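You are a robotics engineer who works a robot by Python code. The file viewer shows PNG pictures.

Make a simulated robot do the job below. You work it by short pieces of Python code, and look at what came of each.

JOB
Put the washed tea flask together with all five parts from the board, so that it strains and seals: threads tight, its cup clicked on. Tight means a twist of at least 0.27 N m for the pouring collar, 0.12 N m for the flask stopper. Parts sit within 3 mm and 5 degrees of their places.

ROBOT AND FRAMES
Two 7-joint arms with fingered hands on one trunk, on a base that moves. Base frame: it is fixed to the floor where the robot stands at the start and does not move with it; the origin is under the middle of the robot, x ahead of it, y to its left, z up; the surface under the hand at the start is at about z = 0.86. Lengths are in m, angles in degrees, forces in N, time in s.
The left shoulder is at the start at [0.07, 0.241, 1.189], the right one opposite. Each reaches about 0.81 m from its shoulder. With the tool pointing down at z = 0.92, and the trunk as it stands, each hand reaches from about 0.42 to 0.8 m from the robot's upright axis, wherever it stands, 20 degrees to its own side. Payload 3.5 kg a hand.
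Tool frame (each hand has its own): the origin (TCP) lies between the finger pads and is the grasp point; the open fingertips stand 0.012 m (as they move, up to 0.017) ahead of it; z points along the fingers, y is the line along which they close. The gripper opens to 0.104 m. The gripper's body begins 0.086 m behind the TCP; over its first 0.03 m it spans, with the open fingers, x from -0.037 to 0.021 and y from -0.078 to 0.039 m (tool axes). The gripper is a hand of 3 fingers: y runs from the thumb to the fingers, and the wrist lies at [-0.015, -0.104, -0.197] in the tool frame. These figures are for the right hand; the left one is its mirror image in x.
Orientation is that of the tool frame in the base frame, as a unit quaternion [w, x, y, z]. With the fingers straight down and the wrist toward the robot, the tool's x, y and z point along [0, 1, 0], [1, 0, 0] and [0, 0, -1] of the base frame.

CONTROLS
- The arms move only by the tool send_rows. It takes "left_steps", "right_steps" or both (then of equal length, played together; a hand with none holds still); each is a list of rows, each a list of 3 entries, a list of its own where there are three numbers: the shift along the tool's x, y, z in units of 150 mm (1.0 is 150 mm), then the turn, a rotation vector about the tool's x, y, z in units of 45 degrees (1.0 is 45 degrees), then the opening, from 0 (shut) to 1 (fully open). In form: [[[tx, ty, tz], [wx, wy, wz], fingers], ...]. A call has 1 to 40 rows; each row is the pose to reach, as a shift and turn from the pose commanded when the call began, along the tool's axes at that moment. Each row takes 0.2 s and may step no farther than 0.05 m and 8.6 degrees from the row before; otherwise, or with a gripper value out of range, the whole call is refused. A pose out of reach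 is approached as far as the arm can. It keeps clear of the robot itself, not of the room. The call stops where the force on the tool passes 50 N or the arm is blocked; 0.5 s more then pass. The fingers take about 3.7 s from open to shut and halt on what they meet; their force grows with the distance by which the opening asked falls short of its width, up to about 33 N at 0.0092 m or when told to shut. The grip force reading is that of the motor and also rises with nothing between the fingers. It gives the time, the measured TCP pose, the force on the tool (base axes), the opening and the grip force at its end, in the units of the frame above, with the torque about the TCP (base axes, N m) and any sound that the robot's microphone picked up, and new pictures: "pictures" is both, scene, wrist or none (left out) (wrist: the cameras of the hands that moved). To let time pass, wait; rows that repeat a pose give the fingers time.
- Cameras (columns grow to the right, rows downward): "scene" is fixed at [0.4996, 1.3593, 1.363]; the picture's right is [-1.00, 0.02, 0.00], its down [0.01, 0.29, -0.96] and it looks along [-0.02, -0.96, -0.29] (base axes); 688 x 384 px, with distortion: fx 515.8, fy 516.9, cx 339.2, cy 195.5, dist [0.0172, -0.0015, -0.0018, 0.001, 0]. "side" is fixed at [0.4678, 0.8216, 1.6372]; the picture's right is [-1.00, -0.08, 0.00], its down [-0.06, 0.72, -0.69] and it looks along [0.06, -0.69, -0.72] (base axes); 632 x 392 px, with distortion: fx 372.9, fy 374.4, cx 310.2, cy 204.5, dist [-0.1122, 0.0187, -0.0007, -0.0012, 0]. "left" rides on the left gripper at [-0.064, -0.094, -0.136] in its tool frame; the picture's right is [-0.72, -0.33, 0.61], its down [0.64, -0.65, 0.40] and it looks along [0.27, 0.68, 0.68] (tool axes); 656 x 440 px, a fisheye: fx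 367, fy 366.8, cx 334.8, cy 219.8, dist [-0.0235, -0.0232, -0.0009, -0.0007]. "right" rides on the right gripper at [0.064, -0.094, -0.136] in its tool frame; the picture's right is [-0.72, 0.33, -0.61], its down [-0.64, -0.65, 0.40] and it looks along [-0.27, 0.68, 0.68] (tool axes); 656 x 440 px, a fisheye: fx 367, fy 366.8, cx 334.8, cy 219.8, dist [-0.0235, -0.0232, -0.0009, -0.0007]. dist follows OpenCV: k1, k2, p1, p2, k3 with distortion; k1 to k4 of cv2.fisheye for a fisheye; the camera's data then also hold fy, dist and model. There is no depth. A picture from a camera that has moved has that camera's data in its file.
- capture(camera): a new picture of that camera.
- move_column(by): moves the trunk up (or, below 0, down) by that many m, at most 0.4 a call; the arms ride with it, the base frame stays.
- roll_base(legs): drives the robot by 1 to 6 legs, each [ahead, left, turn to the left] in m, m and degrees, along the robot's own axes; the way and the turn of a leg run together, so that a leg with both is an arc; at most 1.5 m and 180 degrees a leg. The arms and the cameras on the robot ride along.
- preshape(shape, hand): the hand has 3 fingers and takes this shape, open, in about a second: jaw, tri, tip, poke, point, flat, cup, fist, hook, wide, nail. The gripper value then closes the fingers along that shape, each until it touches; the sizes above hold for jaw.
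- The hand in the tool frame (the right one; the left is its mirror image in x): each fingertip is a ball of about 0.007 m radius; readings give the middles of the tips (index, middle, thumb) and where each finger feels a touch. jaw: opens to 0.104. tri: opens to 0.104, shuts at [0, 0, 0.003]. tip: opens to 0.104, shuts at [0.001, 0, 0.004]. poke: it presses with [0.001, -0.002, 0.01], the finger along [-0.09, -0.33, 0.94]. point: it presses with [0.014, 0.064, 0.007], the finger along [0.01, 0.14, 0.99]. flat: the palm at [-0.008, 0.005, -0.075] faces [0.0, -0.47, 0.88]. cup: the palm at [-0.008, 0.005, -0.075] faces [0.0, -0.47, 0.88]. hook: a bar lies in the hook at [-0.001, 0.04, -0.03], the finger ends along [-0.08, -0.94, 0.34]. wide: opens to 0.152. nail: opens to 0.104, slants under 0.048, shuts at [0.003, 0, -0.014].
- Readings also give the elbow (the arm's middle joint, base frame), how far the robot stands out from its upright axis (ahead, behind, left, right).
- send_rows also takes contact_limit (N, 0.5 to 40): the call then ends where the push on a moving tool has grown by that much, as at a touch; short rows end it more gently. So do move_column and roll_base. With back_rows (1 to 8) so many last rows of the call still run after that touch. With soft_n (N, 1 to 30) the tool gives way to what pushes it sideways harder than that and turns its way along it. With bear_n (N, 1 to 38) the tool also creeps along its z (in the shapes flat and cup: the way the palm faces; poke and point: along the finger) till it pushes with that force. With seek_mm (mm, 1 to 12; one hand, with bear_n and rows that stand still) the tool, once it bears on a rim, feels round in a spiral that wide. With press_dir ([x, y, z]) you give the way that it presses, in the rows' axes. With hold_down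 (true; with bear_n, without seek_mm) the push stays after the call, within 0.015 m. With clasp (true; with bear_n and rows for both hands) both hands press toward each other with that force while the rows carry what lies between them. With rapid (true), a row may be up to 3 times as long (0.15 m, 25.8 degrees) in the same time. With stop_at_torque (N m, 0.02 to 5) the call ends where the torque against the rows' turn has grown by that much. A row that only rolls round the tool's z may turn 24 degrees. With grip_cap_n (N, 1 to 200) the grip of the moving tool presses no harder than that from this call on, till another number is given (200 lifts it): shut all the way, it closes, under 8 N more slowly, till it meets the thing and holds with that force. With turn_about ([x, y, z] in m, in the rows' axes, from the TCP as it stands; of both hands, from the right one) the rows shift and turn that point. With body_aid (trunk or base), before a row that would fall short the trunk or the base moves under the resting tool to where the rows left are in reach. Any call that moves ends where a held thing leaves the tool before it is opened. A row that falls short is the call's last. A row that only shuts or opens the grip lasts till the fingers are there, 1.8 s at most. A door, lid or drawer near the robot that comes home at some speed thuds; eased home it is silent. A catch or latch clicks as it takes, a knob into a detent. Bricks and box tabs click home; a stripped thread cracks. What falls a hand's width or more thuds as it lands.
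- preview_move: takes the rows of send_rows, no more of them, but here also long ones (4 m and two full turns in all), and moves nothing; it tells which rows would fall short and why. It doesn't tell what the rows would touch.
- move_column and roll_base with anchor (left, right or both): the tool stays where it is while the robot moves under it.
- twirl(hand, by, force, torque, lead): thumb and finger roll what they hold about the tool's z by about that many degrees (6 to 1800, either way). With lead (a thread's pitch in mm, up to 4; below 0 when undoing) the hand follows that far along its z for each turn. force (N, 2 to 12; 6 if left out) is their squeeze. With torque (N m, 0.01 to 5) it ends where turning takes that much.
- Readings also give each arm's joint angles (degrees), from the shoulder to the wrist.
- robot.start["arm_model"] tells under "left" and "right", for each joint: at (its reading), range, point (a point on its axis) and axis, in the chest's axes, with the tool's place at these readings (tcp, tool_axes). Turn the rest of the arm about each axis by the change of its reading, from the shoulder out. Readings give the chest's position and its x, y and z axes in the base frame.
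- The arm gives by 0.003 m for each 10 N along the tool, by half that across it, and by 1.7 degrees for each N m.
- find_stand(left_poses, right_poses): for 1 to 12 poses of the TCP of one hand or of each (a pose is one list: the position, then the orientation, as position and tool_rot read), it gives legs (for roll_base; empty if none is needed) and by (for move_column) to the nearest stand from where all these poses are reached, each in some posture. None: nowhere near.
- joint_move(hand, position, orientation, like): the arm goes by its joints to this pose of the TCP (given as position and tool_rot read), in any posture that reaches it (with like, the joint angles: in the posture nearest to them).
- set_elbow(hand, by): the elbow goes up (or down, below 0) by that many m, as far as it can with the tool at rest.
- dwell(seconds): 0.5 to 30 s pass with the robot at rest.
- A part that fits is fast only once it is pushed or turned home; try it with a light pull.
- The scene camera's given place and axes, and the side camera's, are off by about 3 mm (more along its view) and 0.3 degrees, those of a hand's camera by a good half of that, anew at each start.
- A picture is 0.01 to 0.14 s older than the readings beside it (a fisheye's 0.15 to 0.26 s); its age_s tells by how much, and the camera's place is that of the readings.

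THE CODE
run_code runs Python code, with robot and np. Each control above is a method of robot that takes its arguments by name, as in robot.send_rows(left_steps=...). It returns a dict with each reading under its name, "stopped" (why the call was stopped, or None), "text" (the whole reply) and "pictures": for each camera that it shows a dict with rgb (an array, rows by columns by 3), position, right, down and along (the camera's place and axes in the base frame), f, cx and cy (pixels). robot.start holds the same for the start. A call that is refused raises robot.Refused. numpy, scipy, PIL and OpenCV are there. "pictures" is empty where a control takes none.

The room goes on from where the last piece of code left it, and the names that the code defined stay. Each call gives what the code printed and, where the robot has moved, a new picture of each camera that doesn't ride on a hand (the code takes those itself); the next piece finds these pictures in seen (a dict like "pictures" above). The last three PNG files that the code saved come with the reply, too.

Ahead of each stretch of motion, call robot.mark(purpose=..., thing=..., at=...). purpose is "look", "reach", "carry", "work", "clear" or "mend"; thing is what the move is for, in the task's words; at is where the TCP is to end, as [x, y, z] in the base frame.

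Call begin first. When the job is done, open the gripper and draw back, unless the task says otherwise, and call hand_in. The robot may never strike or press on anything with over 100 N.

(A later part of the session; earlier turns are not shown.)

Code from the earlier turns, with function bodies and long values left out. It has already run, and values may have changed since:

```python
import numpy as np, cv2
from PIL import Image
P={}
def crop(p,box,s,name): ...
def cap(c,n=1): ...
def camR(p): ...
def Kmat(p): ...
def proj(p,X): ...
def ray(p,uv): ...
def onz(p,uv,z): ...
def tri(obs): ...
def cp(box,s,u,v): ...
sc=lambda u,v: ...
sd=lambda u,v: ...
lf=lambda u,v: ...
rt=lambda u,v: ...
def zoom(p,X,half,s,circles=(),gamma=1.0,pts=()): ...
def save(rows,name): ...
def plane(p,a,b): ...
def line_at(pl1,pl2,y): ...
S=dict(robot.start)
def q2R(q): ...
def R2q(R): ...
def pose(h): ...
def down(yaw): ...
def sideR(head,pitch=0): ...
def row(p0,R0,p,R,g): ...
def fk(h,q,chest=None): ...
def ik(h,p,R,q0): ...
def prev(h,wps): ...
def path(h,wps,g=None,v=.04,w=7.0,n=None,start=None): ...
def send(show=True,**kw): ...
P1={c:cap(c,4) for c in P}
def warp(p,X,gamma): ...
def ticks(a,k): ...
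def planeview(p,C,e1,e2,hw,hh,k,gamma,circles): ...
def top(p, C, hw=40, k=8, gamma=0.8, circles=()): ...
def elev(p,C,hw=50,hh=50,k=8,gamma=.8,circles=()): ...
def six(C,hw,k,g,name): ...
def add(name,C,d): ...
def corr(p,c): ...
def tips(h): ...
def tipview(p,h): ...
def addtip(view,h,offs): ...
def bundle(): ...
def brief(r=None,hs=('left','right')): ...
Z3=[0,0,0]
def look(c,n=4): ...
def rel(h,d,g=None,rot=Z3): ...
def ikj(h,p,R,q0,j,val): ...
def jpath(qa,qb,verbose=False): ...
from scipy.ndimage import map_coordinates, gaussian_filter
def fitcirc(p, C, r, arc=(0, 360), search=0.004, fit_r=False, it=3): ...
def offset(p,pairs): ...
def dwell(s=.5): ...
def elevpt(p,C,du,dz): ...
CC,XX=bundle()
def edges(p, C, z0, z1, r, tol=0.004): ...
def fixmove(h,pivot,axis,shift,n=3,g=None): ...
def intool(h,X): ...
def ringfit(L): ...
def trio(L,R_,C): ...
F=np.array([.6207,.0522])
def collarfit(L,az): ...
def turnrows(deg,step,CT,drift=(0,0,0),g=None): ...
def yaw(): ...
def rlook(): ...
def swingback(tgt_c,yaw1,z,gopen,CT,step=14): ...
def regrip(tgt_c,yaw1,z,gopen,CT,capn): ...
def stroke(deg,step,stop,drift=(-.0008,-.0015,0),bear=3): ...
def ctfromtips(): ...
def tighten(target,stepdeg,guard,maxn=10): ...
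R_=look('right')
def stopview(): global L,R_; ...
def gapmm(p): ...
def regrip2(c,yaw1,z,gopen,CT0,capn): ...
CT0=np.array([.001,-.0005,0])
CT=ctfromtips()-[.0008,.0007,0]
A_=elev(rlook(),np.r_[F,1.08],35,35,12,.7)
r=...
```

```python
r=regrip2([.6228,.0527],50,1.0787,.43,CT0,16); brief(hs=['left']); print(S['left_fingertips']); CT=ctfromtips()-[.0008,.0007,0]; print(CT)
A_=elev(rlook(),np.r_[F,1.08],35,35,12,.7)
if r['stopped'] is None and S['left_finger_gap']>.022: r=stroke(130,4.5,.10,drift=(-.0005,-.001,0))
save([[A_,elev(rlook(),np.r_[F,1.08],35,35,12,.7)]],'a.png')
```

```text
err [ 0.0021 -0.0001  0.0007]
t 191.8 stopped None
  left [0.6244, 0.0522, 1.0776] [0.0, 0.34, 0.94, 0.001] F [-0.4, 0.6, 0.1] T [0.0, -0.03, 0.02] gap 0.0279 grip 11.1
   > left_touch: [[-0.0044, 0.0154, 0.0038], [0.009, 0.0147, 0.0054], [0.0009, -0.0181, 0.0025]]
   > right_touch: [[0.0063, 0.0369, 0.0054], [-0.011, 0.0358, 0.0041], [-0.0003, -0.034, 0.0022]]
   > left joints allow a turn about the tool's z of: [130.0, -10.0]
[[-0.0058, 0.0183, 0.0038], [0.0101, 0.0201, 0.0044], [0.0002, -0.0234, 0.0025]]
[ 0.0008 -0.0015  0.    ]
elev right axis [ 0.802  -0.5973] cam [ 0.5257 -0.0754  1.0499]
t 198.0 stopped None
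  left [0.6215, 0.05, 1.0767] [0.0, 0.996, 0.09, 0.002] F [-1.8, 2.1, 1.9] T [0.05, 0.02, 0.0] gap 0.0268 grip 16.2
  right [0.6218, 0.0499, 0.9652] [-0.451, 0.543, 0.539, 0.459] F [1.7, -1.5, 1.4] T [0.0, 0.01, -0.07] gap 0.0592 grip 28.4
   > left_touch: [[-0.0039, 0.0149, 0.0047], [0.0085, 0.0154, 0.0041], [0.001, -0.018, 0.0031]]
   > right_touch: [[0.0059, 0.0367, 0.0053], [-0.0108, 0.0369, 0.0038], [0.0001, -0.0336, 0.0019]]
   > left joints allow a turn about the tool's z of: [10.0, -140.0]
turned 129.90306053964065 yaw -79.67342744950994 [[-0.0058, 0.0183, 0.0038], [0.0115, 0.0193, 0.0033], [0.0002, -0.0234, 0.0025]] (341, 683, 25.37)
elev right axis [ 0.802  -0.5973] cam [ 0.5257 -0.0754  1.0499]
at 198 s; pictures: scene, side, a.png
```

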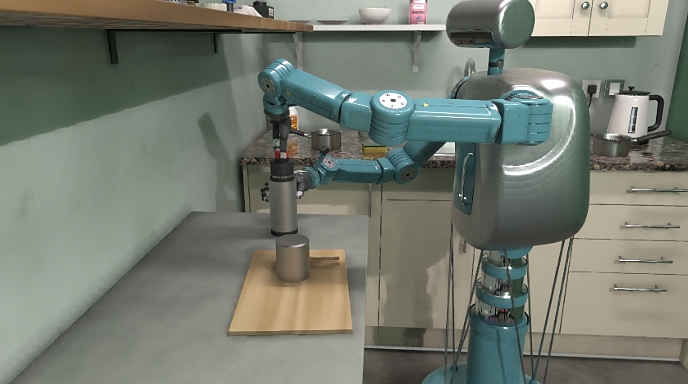

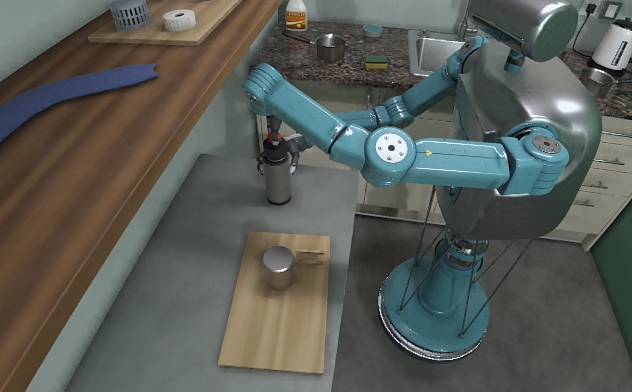

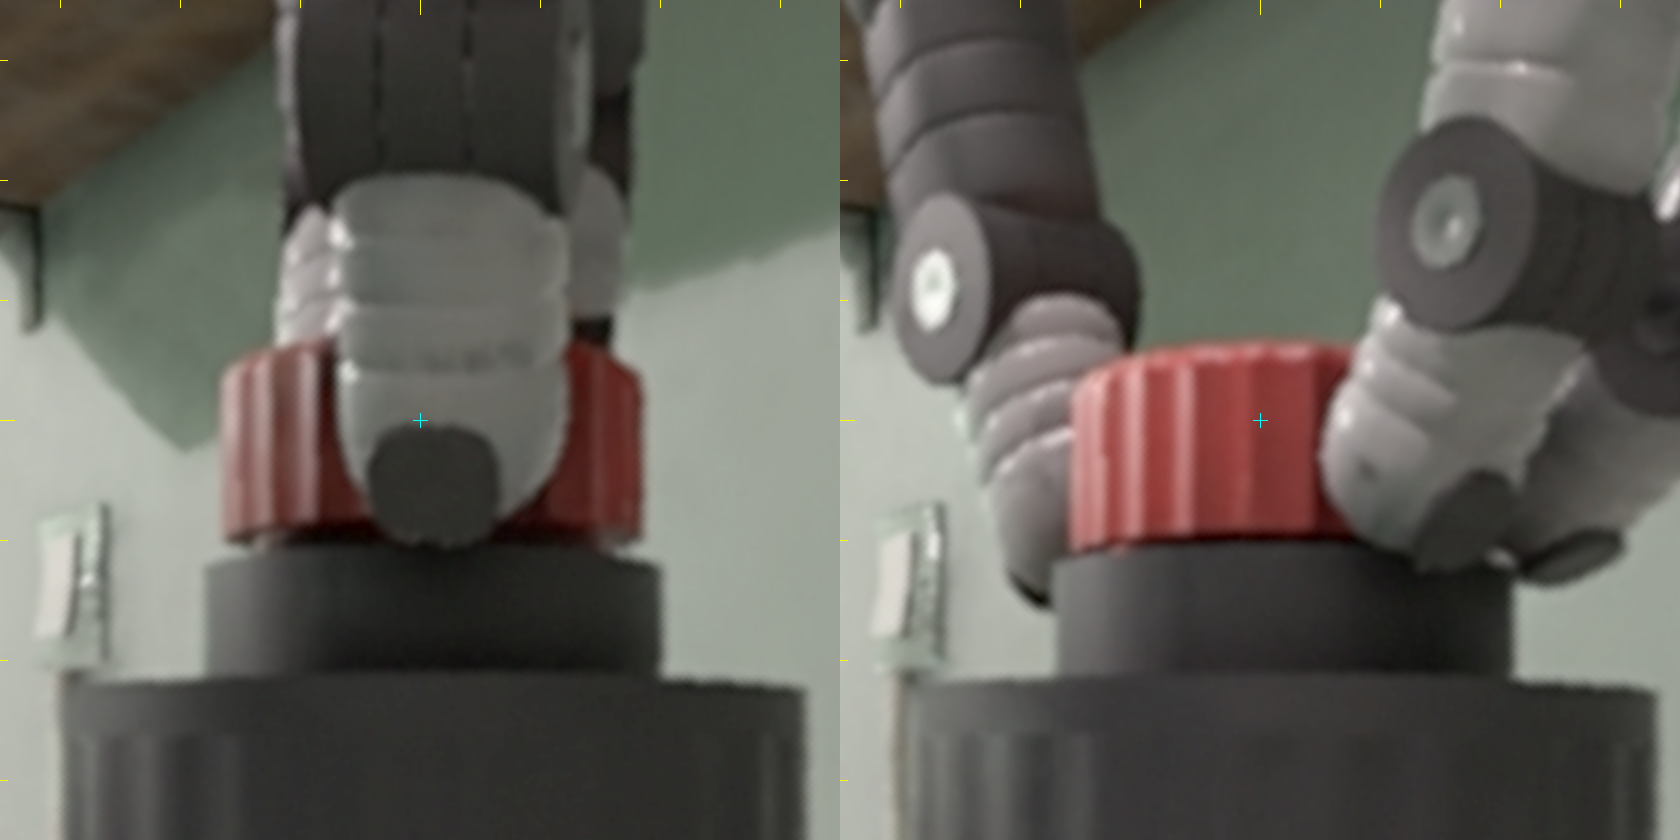

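```python
r=regrip2([.6228,.0525],50,1.0785,.43,CT0,18); brief(hs=['left']); print(S['left_fingertips']); CT=ctfromtips()-[.0008,.0007,0]; print(CT)
A_=elev(rlook(),np.r_[F,1.08],35,35,12,.7)
if r['stopped'] is None and S['left_finger_gap']>.022: r=stroke(122,3.2,.10,drift=(-.001,-.0005,0),bear=2.5)
save([[A_,elev(rlook(),np.r_[F,1.08],35,35,12,.7)]],'a.png')
```

```text
err [ 0.0007  0.0003 -0.0005]
t 203.6 stopped None
  left [0.6233, 0.0524, 1.0789] [0.001, 0.342, 0.94, -0.001] F [0.4, -0.1, -0.1] T [0.0, 0.0, 0.02] gap 0.0278 grip 12.8
   > left_touch: [[-0.0047, 0.0148, 0.0038], [0.0091, 0.0155, 0.0054], [0.0005, -0.0173, 0.0027]]
   > right_touch: [[0.0062, 0.0363, 0.0047], [-0.0106, 0.0371, 0.0046], [0.0002, -0.0343, 0.0014]]
   > left joints allow a turn about the tool's z of: [130.0, -10.0]
[[-0.0059, 0.0195, 0.0044], [0.0117, 0.0191, 0.0032], [-0.0007, -0.022, 0.0028]]
[ 0.0007 -0.0008  0.    ]
elev right axis [ 0.802  -0.5973] cam [ 0.5257 -0.0754  1.0499]
t 211.9 stopped None
  left [0.6221, 0.0505, 1.0788] [0.001, 0.988, 0.156, -0.002] F [-1.3, 1.6, 0.1] T [-0.01, 0.0, 0.04] gap 0.0262 grip 18.3
  right [0.6216, 0.0487, 0.9641] [-0.451, 0.545, 0.539, 0.458] F [0.8, -1.6, 0.4] T [-0.04, 0.07, -0.05] gap 0.0595 grip 28.4
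   > left_touch: [[-0.0049, 0.0149, 0.0047], [0.0086, 0.0148, 0.0062], [0.0002, -0.0174, 0.0033]]
   > right_touch: [[0.0061, 0.0378, 0.0043], [-0.0111, 0.0358, 0.0038], [0.0005, -0.0335, 0.0012]]
   > left joints allow a turn about the tool's z of: [10.0, -140.0]
turned 122.0687060656617 yaw -72.05458177629215 [[-0.007, 0.0189, 0.0044], [0.0117, 0.0191, 0.0032], [-0.0003, -0.0232, 0.0036]] (352, 680, 24.33)
elev right axis [ 0.802  -0.5973] cam [ 0.5257 -0.0754  1.0499]
at 212 s; pictures: scene, side, a.png
```

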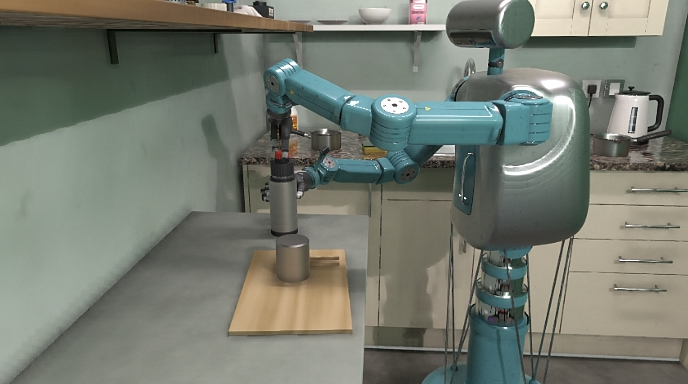

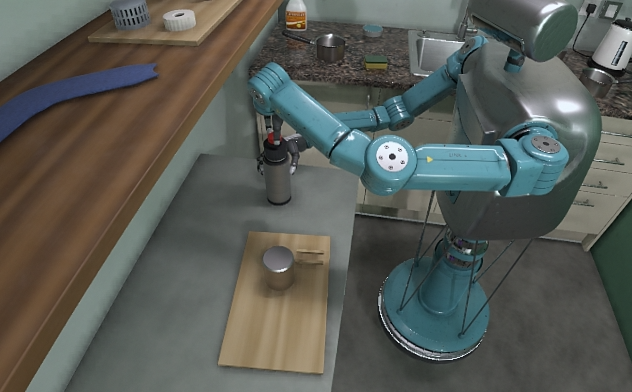

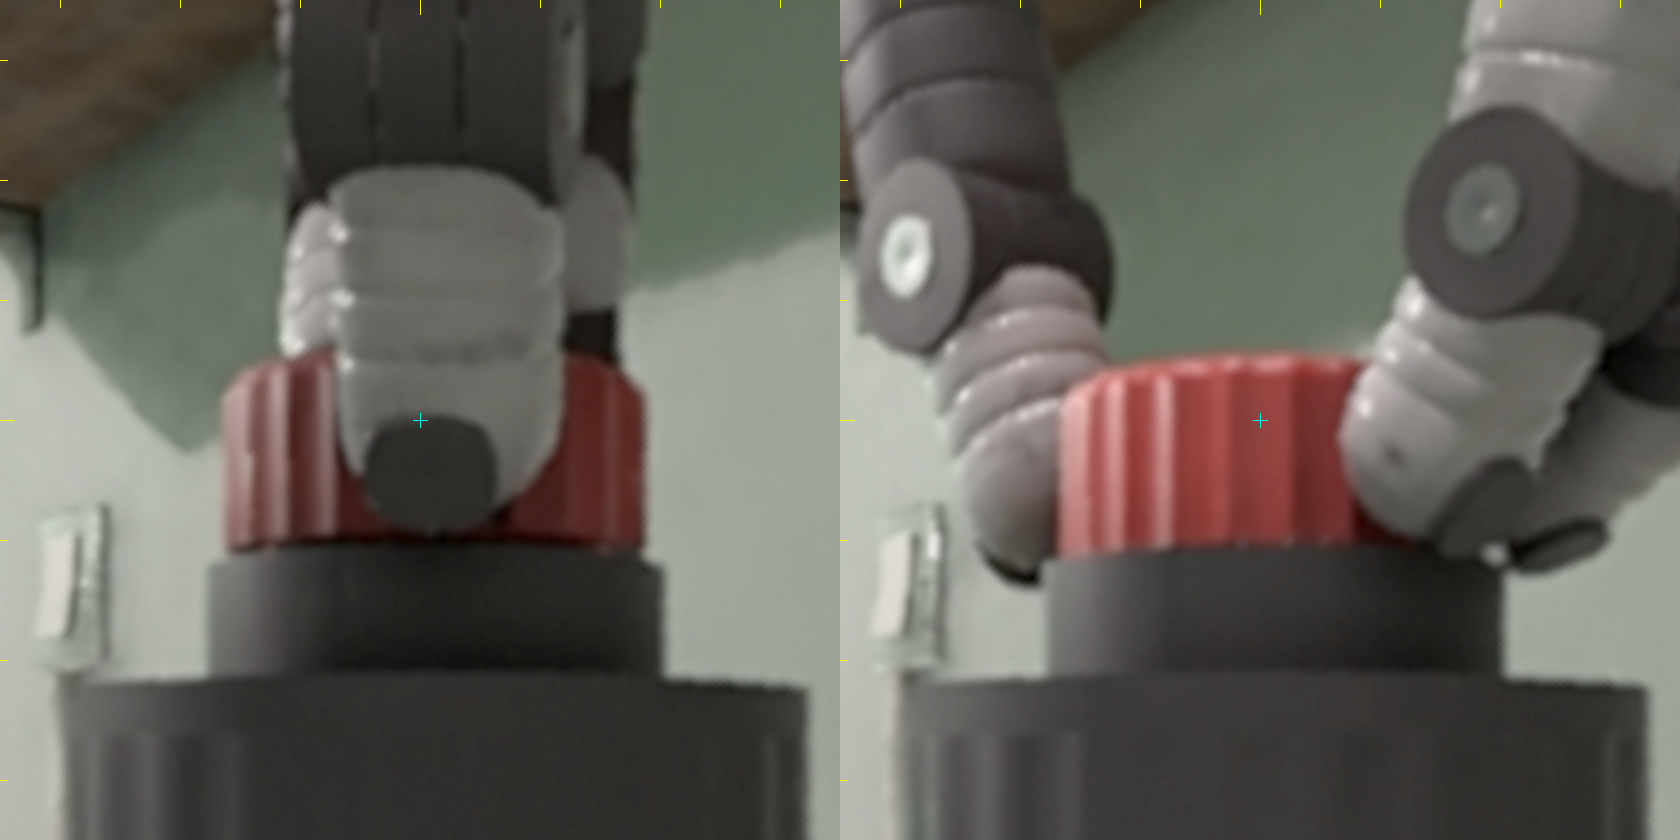

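```python
r=regrip2([.6225,.052],15,1.0775,.43,CT0,20); brief(hs=['left']); print(S['left_fingertips']); CT=ctfromtips()-[.0008,.0007,0]; print(CT)
A_=elev(rlook(),np.r_[F,1.08],35,35,12,.7)
if r['stopped'] is None and S['left_finger_gap']>.022: r=stroke(60,2.5,.09,drift=(0,-.0003,0),bear=2)
save([[A_,elev(rlook(),np.r_[F,1.08],35,35,12,.7)]],'a.png')
```

```text
err [0.0005 0.0005 0.0004]
t 217.0 stopped None
  left [0.6227, 0.0509, 1.0773] [-0.002, 0.609, 0.793, 0.003] F [0.3, 0.3, 0.4] T [0.04, -0.06, 0.01] gap 0.0265 grip 19.0
   > left_touch: [[-0.0052, 0.0155, 0.0045], [0.0074, 0.0164, 0.0063], [0.0001, -0.0174, 0.0029]]
   > right_touch: [[0.0055, 0.0363, 0.0047], [-0.0113, 0.0362, 0.0034], [0.0002, -0.034, 0.0026]]
   > left joints allow a turn about the tool's z of: [100.0, -50.0]
[[-0.0071, 0.0187, 0.0046], [0.0109, 0.0197, 0.0041], [-0.0008, -0.0215, 0.0032]]
[ 0.0001 -0.0005  0.    ]
elev right axis [ 0.802  -0.5973] cam [ 0.5257 -0.0754  1.0499]
t 219.3 stopped stopped in row 7 (left hand): the torque grew by the amount asked; the commanded pose is now the measured one
  left [0.6224, 0.0511, 1.0773] [-0.002, 0.702, 0.712, 0.004] F [0.2, 1.5, 0.1] T [-0.04, -0.04, 0.05] gap 0.0251 grip 20.6
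  right [0.6214, 0.0488, 0.9639] [-0.451, 0.543, 0.54, 0.459] F [0.1, -0.7, 0.1] T [0.01, 0.01, -0.05] gap 0.0595 grip 28.2
   > left_touch: [[-0.0047, 0.016, 0.0042], [0.0078, 0.0148, 0.0059], [-0.0009, -0.0167, 0.0027]]
   > right_touch: [[0.0055, 0.0361, 0.0049], [-0.0115, 0.0355, 0.0043], [0.0002, -0.0345, 0.0015]]
   > left joints allow a turn about the tool's z of: [90.0, -60.0]
   > stopped in row 7 (left hand): the torque grew by the amount asked; the commanded pose is now the measured one
turned 14.143508983015431 yaw 0.8096929428785715 [[-0.0071, 0.0187, 0.0046], [0.0108, 0.0182, 0.0039], [-0.0021, -0.0222, 0.0029]] (357, 678, 23.81)
elev right axis [ 0.802  -0.5973] cam [ 0.5257 -0.0754  1.0499]
at 219 s; pictures: scene, side, a.png
```

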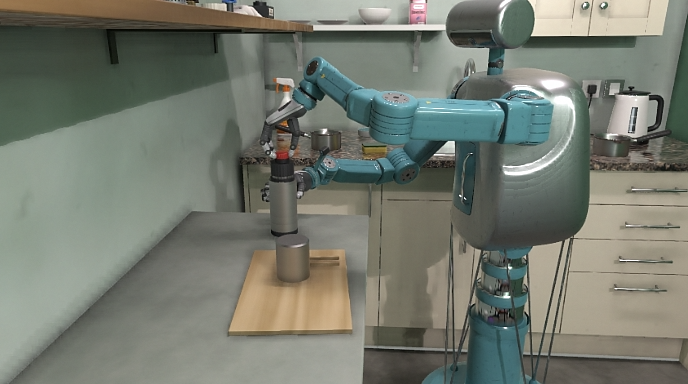

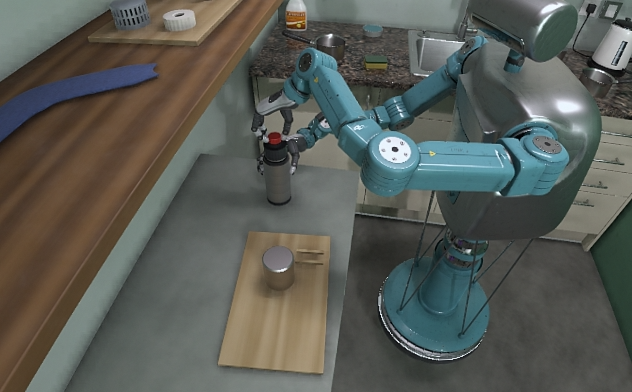

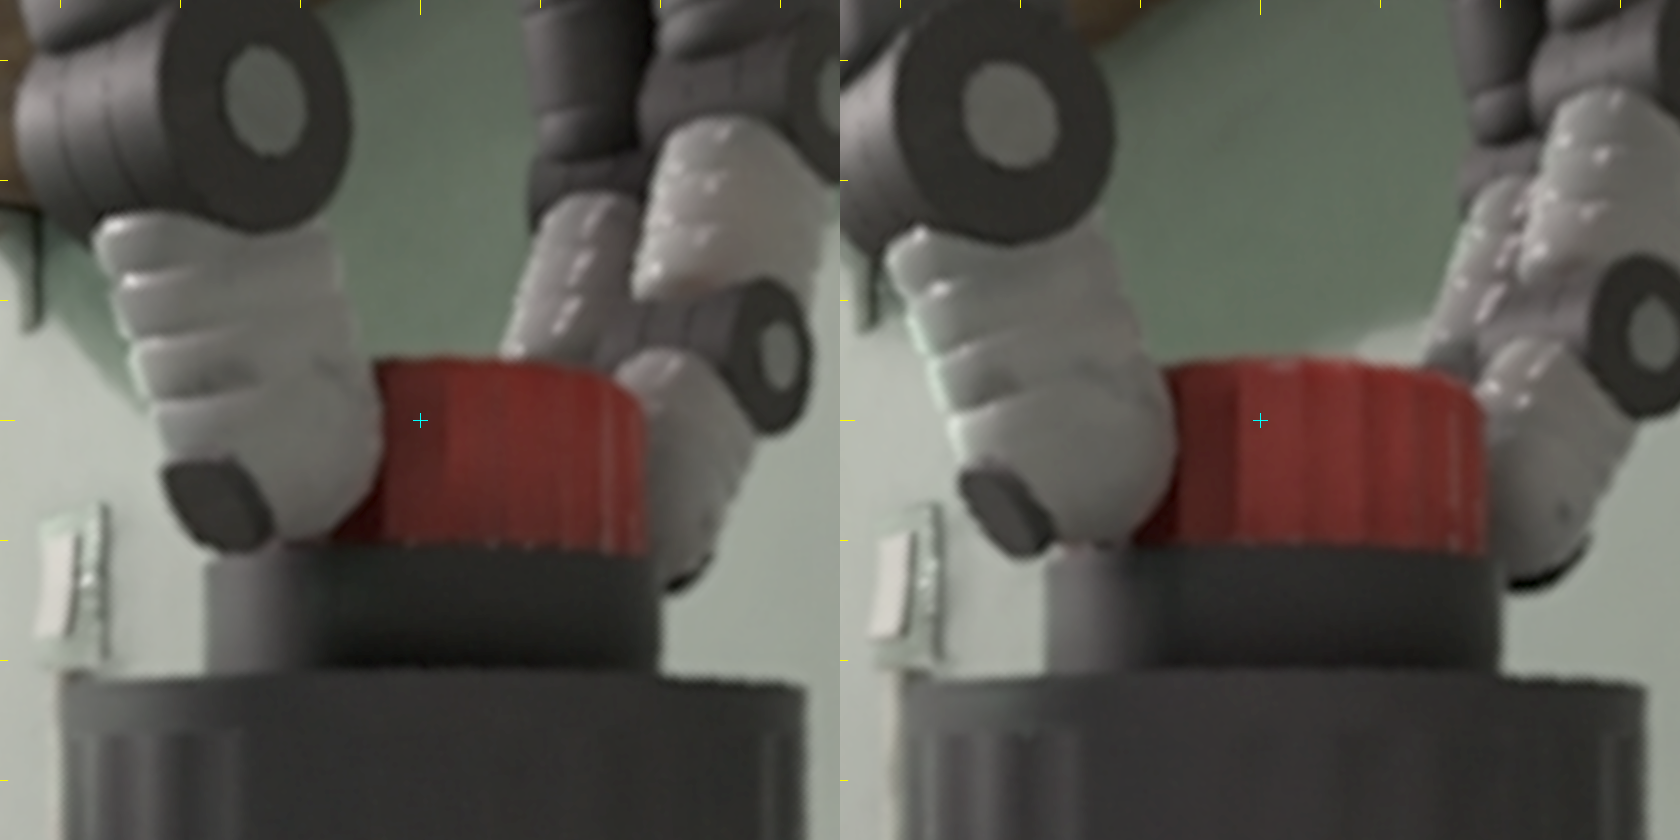

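```python
def tighten2(target,stepdeg,guard,maxn=10):
    for i in range(maxn):
        r=send(False,left_steps=turnrows(stepdeg,1.5,CT),stop_at_torque=guard)
        tl,tr=S['left_ft_torque'][2],S['right_ft_torque'][2]
        print(round(yaw(),1),'T',tl,tr,'F',S['left_force'],S['left_finger_force'],S['left_touch'],r['stopped'],[l for l in r['text'].split('\n') if 'heard' in l])
        if (tl-tr)/2>=target or 'heard' in r['text'] or r['stopped']: break
tighten2(.19,4,.16,8); print(gapmm(rlook()),S['left_fingertips'])
save([[elev(rlook(),np.r_[F,1.08],35,35,12,.7),top(look('left'),np.r_[F,1.075],35,12,.7)]],'a.png')
```

```text
-3.0 T 0.18 -0.16 F [0.3, 0.2, 2.4] 19.9 [[-0.0046, 0.0141, 0.0041], [0.0091, 0.0153, 0.0052], [0.0, -0.0171, 0.0033]] None []
-6.9 T 0.15 -0.16 F [0.2, -1.0, -0.3] 20.4 [[-0.0038, 0.0157, 0.0041], [0.0093, 0.016, 0.0068], [-0.001, -0.0166, 0.0026]] None []
-11.0 T 0.31 -0.23 F [0.0, 0.2, -0.4] 20.4 [[-0.0037, 0.0161, 0.0039], [0.0081, 0.0165, 0.0094], [-0.0014, -0.0174, 0.0026]] None []
(355, 677, 23.88) [[-0.0046, 0.02, 0.0033], [0.0106, 0.0191, 0.0045], [-0.0021, -0.0218, 0.0031]]
elev right axis [ 0.802  -0.5973] cam [ 0.5257 -0.0754  1.0499]
at 222 s; pictures: scene, side, a.png
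```

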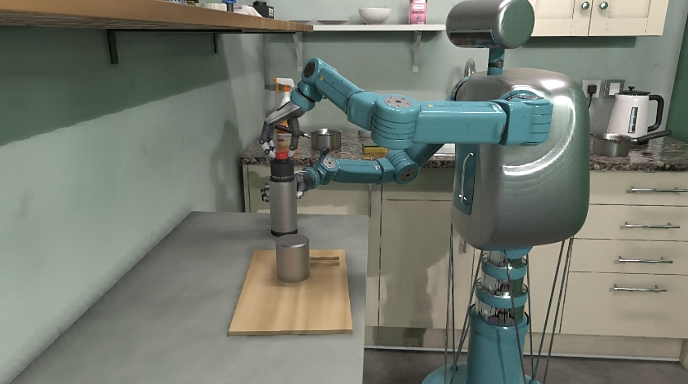

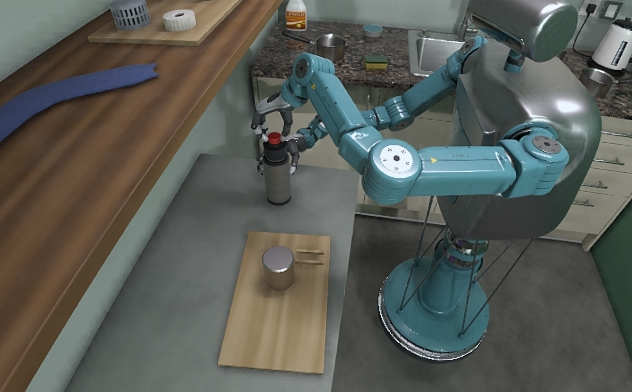

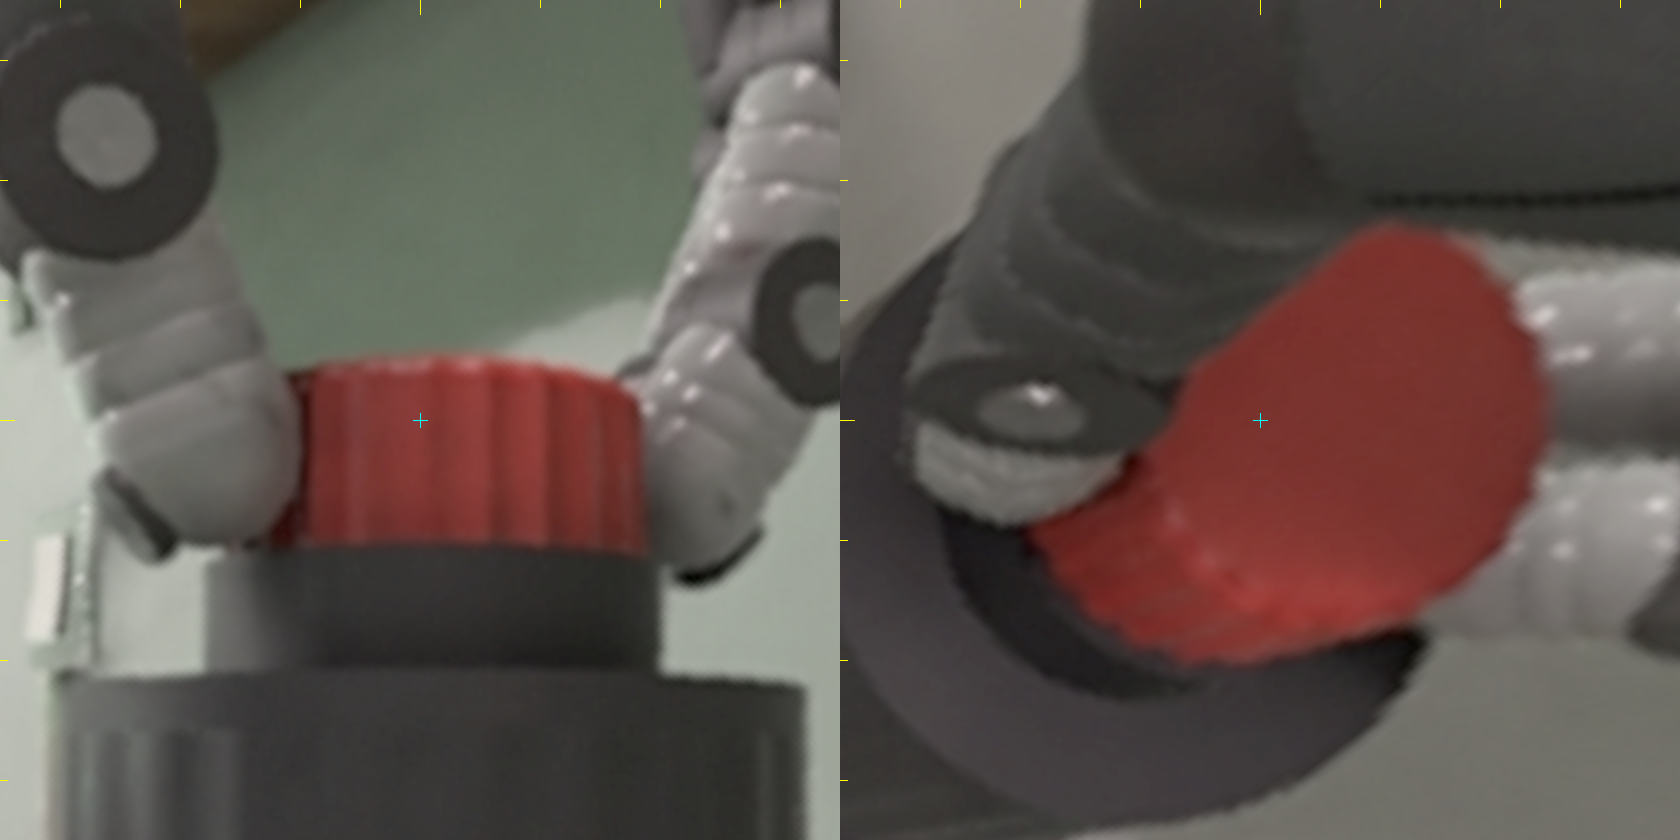

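```python
for i in range(3):
    dwell(.5); print(S['left_ft_torque'],S['right_ft_torque'],S['left_mean force'],S['left_touch'],S['left_position'])
```

```text
[0.01, -0.03, 0.23] [0.03, -0.02, -0.24] [0.4, -0.3, -0.36] [[-0.0036, 0.0157, 0.0044], [0.0075, 0.0164, 0.0088], [-0.0014, -0.0167, 0.0021]] [0.6226, 0.0509, 1.0774]
[0.03, -0.09, 0.28] [0.03, 0.0, -0.21] [0.45, -0.08, 0.01] [[-0.0046, 0.0155, 0.0041], [0.0073, 0.0179, 0.0091], [-0.0005, -0.0171, 0.0036]] [0.6227, 0.0509, 1.0774]
[0.05, -0.04, 0.3] [0.0, -0.02, -0.25] [0.45, -0.04, -0.07] [[-0.0037, 0.0166, 0.0043], [0.0086, 0.017, 0.0093], [0.0002, -0.0169, 0.0029]] [0.6227, 0.0509, 1.0774]
at 224 s; pictures: scene, side
```

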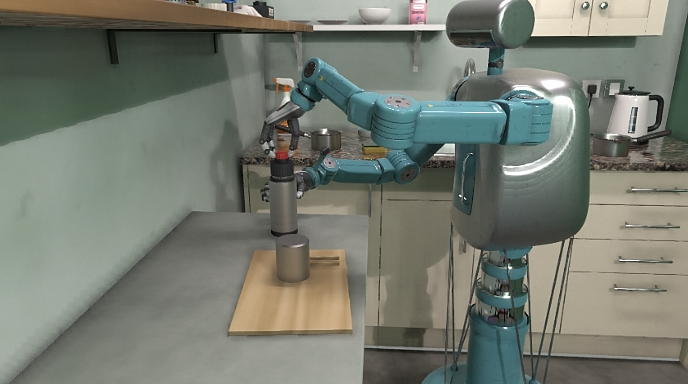

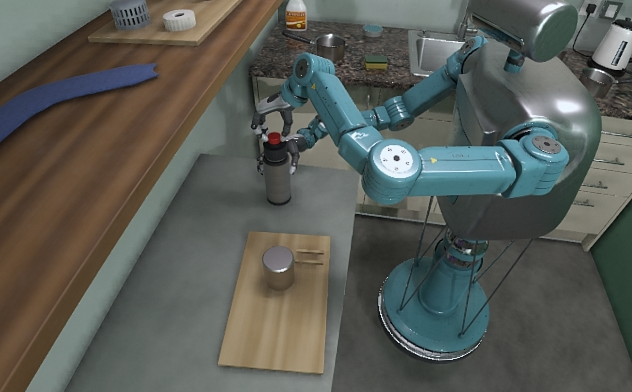

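```python
up=[0,0,.0028]
r=send(False,left_steps=[rel('left',Z3,.37),rel('left',up,.37),rel('left',up,0)],grip_cap_n=20); brief(); print(S['left_fingertips'])
A_=elev(rlook(),np.r_[F,1.08],35,35,12,.7)
CT=ctfromtips()-[.0008,.0007,0]
if S['left_finger_gap']>.022: tighten2(.185,3,.18,8)
for i in range(2):
    dwell(.5); print(S['left_ft_torque'],S['right_ft_torque'],S['left_mean force'],S['left_touch'],S['left_position'])
save([[A_,elev(rlook(),np.r_[F,1.08],35,35,12,.7)]],'a.png')
```

```text
t 226.6 stopped None
  left [0.6235, 0.0515, 1.0791] [0.001, 0.774, 0.633, 0.004] F [1.4, -0.4, 0.0] T [-0.04, -0.07, 0.02] gap 0.0252 grip 15.5
  right [0.6213, 0.0489, 0.9643] [-0.45, 0.544, 0.54, 0.459] F [-0.9, 0.4, 2.0] T [-0.03, -0.02, -0.04] gap 0.0591 grip 27.8
   > left_touch: [[-0.0048, 0.0142, 0.0049], [0.0079, 0.0132, 0.0048], [0.0001, -0.019, 0.003]]
   > right_touch: [[0.0052, 0.0365, 0.0045], [-0.0098, 0.0359, 0.0034], [-0.0001, -0.0337, 0.0021]]
   > left joints allow a turn about the tool's z of: [70.0, -80.0]
[[-0.006, 0.0182, 0.0038], [0.0104, 0.0176, 0.0036], [0.0, -0.0239, 0.0031]]
elev right axis [ 0.802  -0.5973] cam [ 0.5257 -0.0754  1.0499]
-14.2 T 0.08 -0.08 F [0.3, -0.3, 0.5] 20.3 [[-0.0051, 0.014, 0.0054], [0.0077, 0.0127, 0.0037], [-0.0008, -0.0178, 0.0025]] None []
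-17.1 T 0.15 -0.13 F [1.8, -0.3, 0.5] 19.8 [[-0.0051, 0.0143, 0.0048], [0.0082, 0.0141, 0.0042], [-0.002, -0.0187, 0.0019]] None []
-20.0 T 0.23 -0.17 F [3.1, 0.5, -0.6] 19.5 [[-0.0052, 0.014, 0.0054], [0.0094, 0.0129, 0.0036], [-0.002, -0.0179, 0.0031]] None []
[0.0, -0.03, 0.18] [0.0, -0.04, -0.21] [2.23, 1.17, 0.18] [[-0.0045, 0.0137, 0.0058], [0.009, 0.0133, 0.0043], [-0.0011, -0.0179, 0.0035]] [0.6227, 0.0509, 1.0794]
[0.01, 0.0, 0.14] [-0.01, 0.03, -0.16] [2.16, 0.74, 0.04] [[-0.0054, 0.014, 0.0045], [0.009, 0.013, 0.0042], [-0.002, -0.0182, 0.003]] [0.6229, 0.051, 1.0793]
elev right axis [ 0.802  -0.5973] cam [ 0.5257 -0.0754  1.0499]
at 230 s; pictures: scene, side, a.png
```

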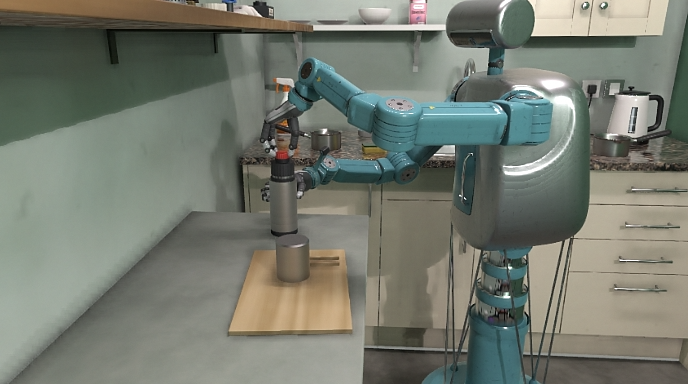

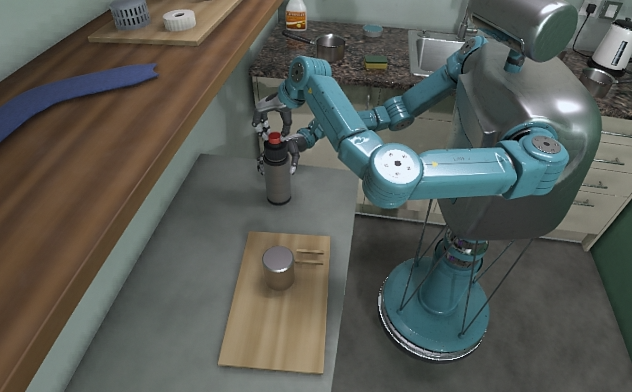

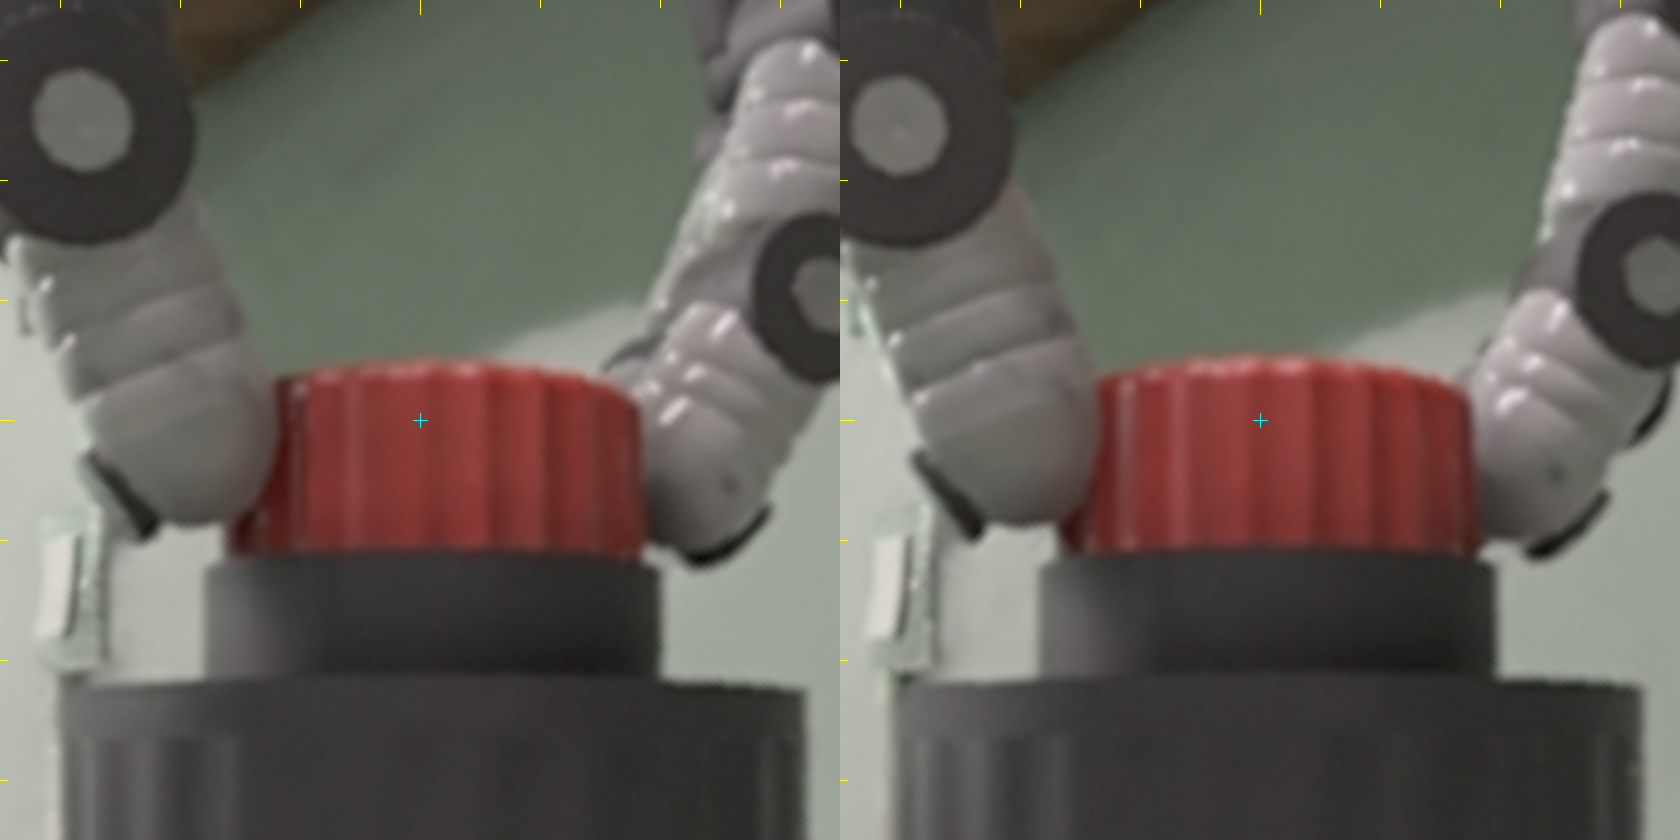

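```python
sc1=corr(P1['scene'],CC['scene']); T=np.array([.6174,.4488,.9749])
a=planeview(sc1,T+[-.05,0,.11],np.array([1.,0,0]),np.array([0,0,-1.]),150,160,3,.8,())
def px_(x,z): return (int(450+(x+50)*3),int(480-(z-110)*3))
cv2.rectangle(a,px_(-35,20),px_(35,-50),(0,255,0),1); cv2.circle(a,px_(-104,197),150,(255,0,0),1); cv2.circle(a,px_(-104,197),3,(255,0,0),-1)
Image.fromarray(a).save('a.png')
sd1=corr(P1['side'],CC['side']); Image.fromarray(top(sd1,T+[-.104,.015,.197],120,3,.8,[(T[0]-.104,T[1]+.015,T[2]+.197,.05)])).save('b.png')
# shelf edge overlay
ims=[]
for p in(corr(P['right'],CC['right']),corr(P['left'],CC['left']),look('left'),look('side')):
    im=np.zeros((440,656,3),np.uint8); h_,w_=p['rgb'].shape[:2]; im[:h_,:w_]=p['rgb']
    ys=np.linspace(-.3,.7,101)
    for z in(1.382,1.402):
        X=np.c_[.592+.1*ys,ys,z+0*ys]; ok=((X-p['position'])@p['along'])>.02
        for q in proj(p,X[ok]):
            if 0<=q[0]<656 and 0<=q[1]<440: cv2.circle(im,(int(round(q[0])),int(round(q[1]))),1,(0,255,0),-1)
    ims.append(im)
save([ims[:2],ims[2:]],'c.png')
```

```text
at 230 s; pictures: a.png, b.png, c.png
```

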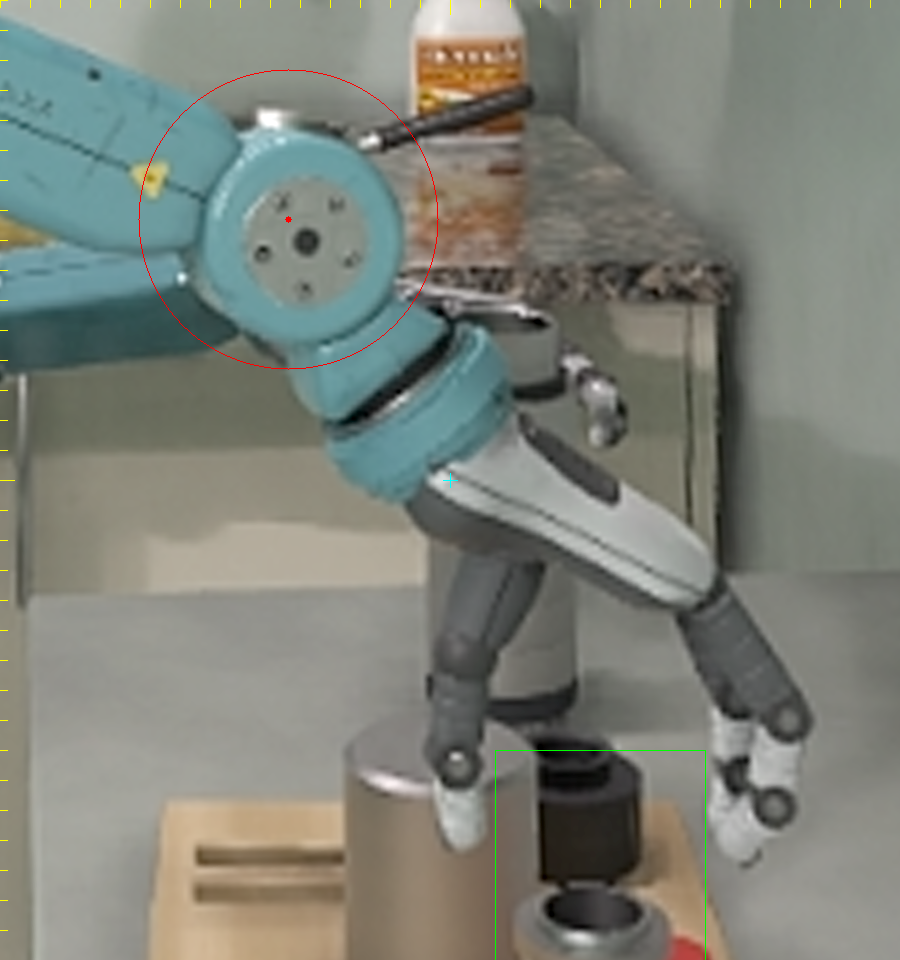

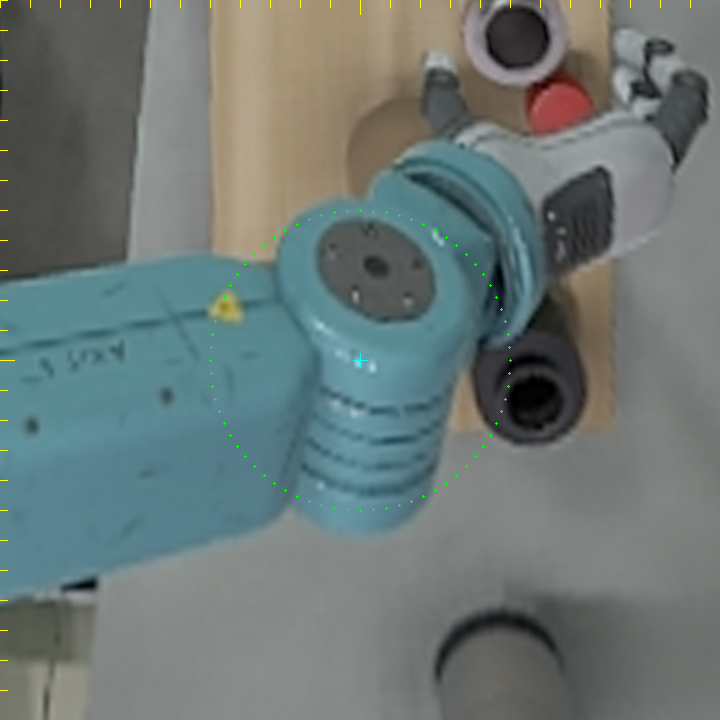

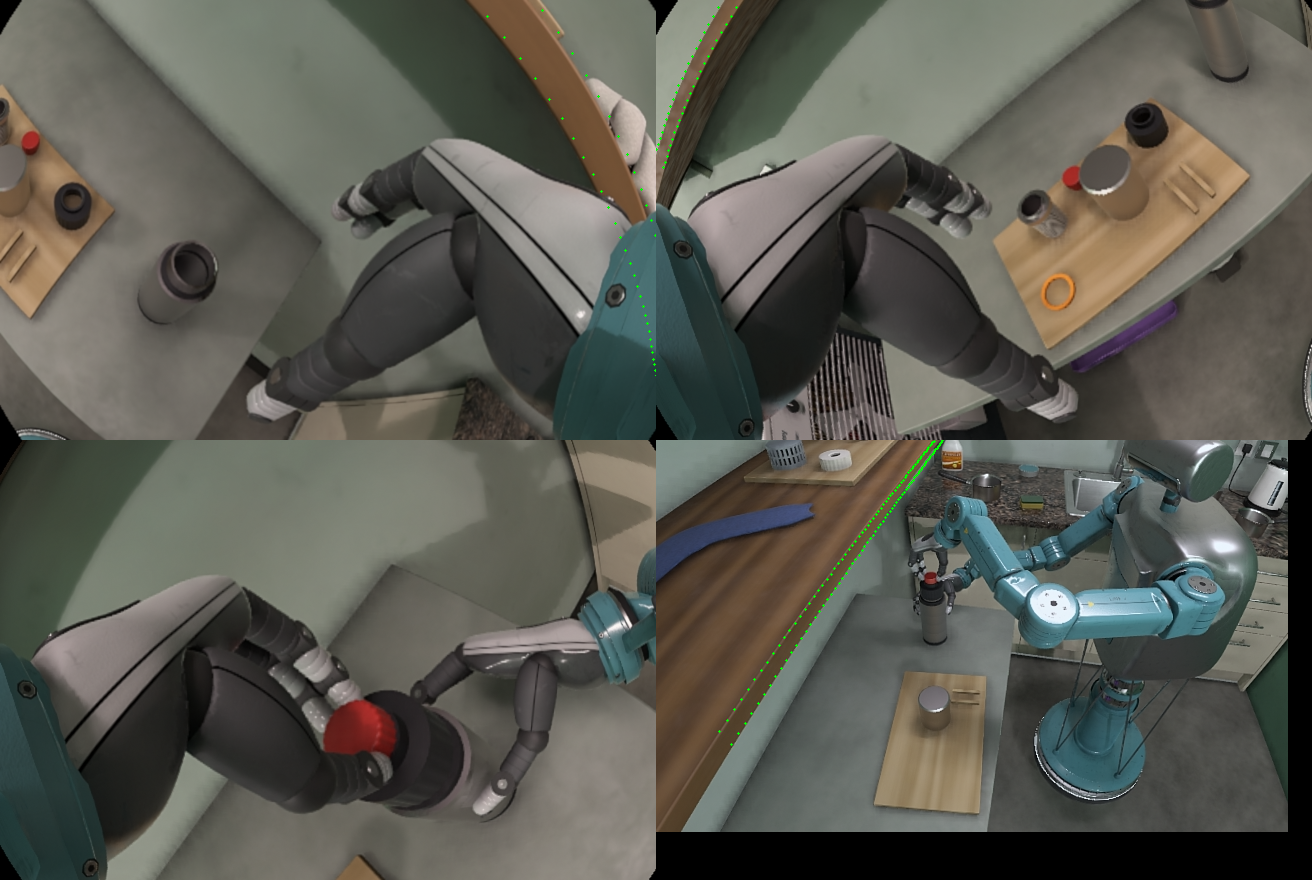

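```python
ux,uy=.5795,.3328
wl=[([.622,.056,1.115],down(-20)),([.59,.27,1.075],down(-16)),([ux,uy-.001,.978],down(-15))]
t=prev('left',wl+[([ux,uy,.939],down(-15)),([ux,uy-.03,1.03],down(-15)),([.605,.16,1.158],down(-15)),(np.r_[F,1.163],down(-15)),(np.r_[F,1.07],down(-15))]); print(t)
robot.mark(purpose='clear',thing='flask stopper',at=[.622,.056,1.115])
r=send(False,left_steps=[rel('left',Z3,.43)]); brief()
if t.startswith('every'):
    robot.mark(purpose='reach',thing='cup',at=[ux,uy,.939])
    r=send(False,left_steps=path('left',wl,g=.84)); dwell(); brief(hs=['left']); print(S['left_joint angles'],S['left_fingertips'])
    L=look('left');R_=look('right')
    c1=fitcirc(L,[ux,uy,.9528],.0333,(170,400),fit_r=True); print(c1,intool('left',c1))
    save([[top(L,c1[:3],50,7,.8,[c1]),elev(R_,[c1[0],c1[1],.915],50,50,7,.8,[c1,[c1[0],c1[1],.87,.035]])]],'a.png')
    save([[elev(rlook(),np.r_[F,1.045],50,50,8,.7)]],'b.png')
```

```text
every row is in reach
left fingertips at the last pose, as now bent (base frame): [[0.637, 0.042, 1.067], [0.64, 0.058, 1.067], [0.598, 0.056, 1.068]]
t 231.1 stopped None
  left [0.6225, 0.0508, 1.0794] [0.002, 0.821, 0.571, 0.005] F [-0.4, -0.3, -0.3] T [0.0, -0.01, 0.04] gap 0.0448 grip 0.1
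  right [0.6215, 0.0494, 0.9638] [-0.451, 0.543, 0.54, 0.458] F [-0.7, 0.5, 0.8] T [0.02, 0.05, -0.05] gap 0.0593 grip 27.6
   > right_touch: [[0.0058, 0.0367, 0.0041], [-0.01, 0.0358, 0.004], [0.0004, -0.0328, 0.002]]
   > left joints allow a turn about the tool's z of: [70.0, -80.0]
t 234.7 stopped None
  left [0.5788, 0.3309, 0.9799] [0.0, 0.794, 0.607, -0.002] F [0.4, 0.4, 0.5] T [-0.01, -0.01, 0.01] gap 0.0881 grip 0.0
   > right_touch: [[0.0057, 0.0376, 0.0042], [-0.0111, 0.036, 0.0032], [0.0003, -0.0343, 0.0022]]
[78.6, 61.4, -66.1, 94.8, 71.1, -62.0, 17.6] [[-0.0066, 0.0505, 0.0037], [0.0108, 0.0498, 0.004], [-0.0003, -0.0525, 0.0038]]
[0.5763 0.3317 0.9528 0.0354] [ 0.1948 -2.5473 27.1058]
elev right axis [ 0.9924 -0.1234] cam [ 0.5258 -0.0744  1.049 ]
elev right axis [ 0.802  -0.5973] cam [ 0.5257 -0.0754  1.0499]
at 235 s; pictures: scene, side, a.png, b.png
```

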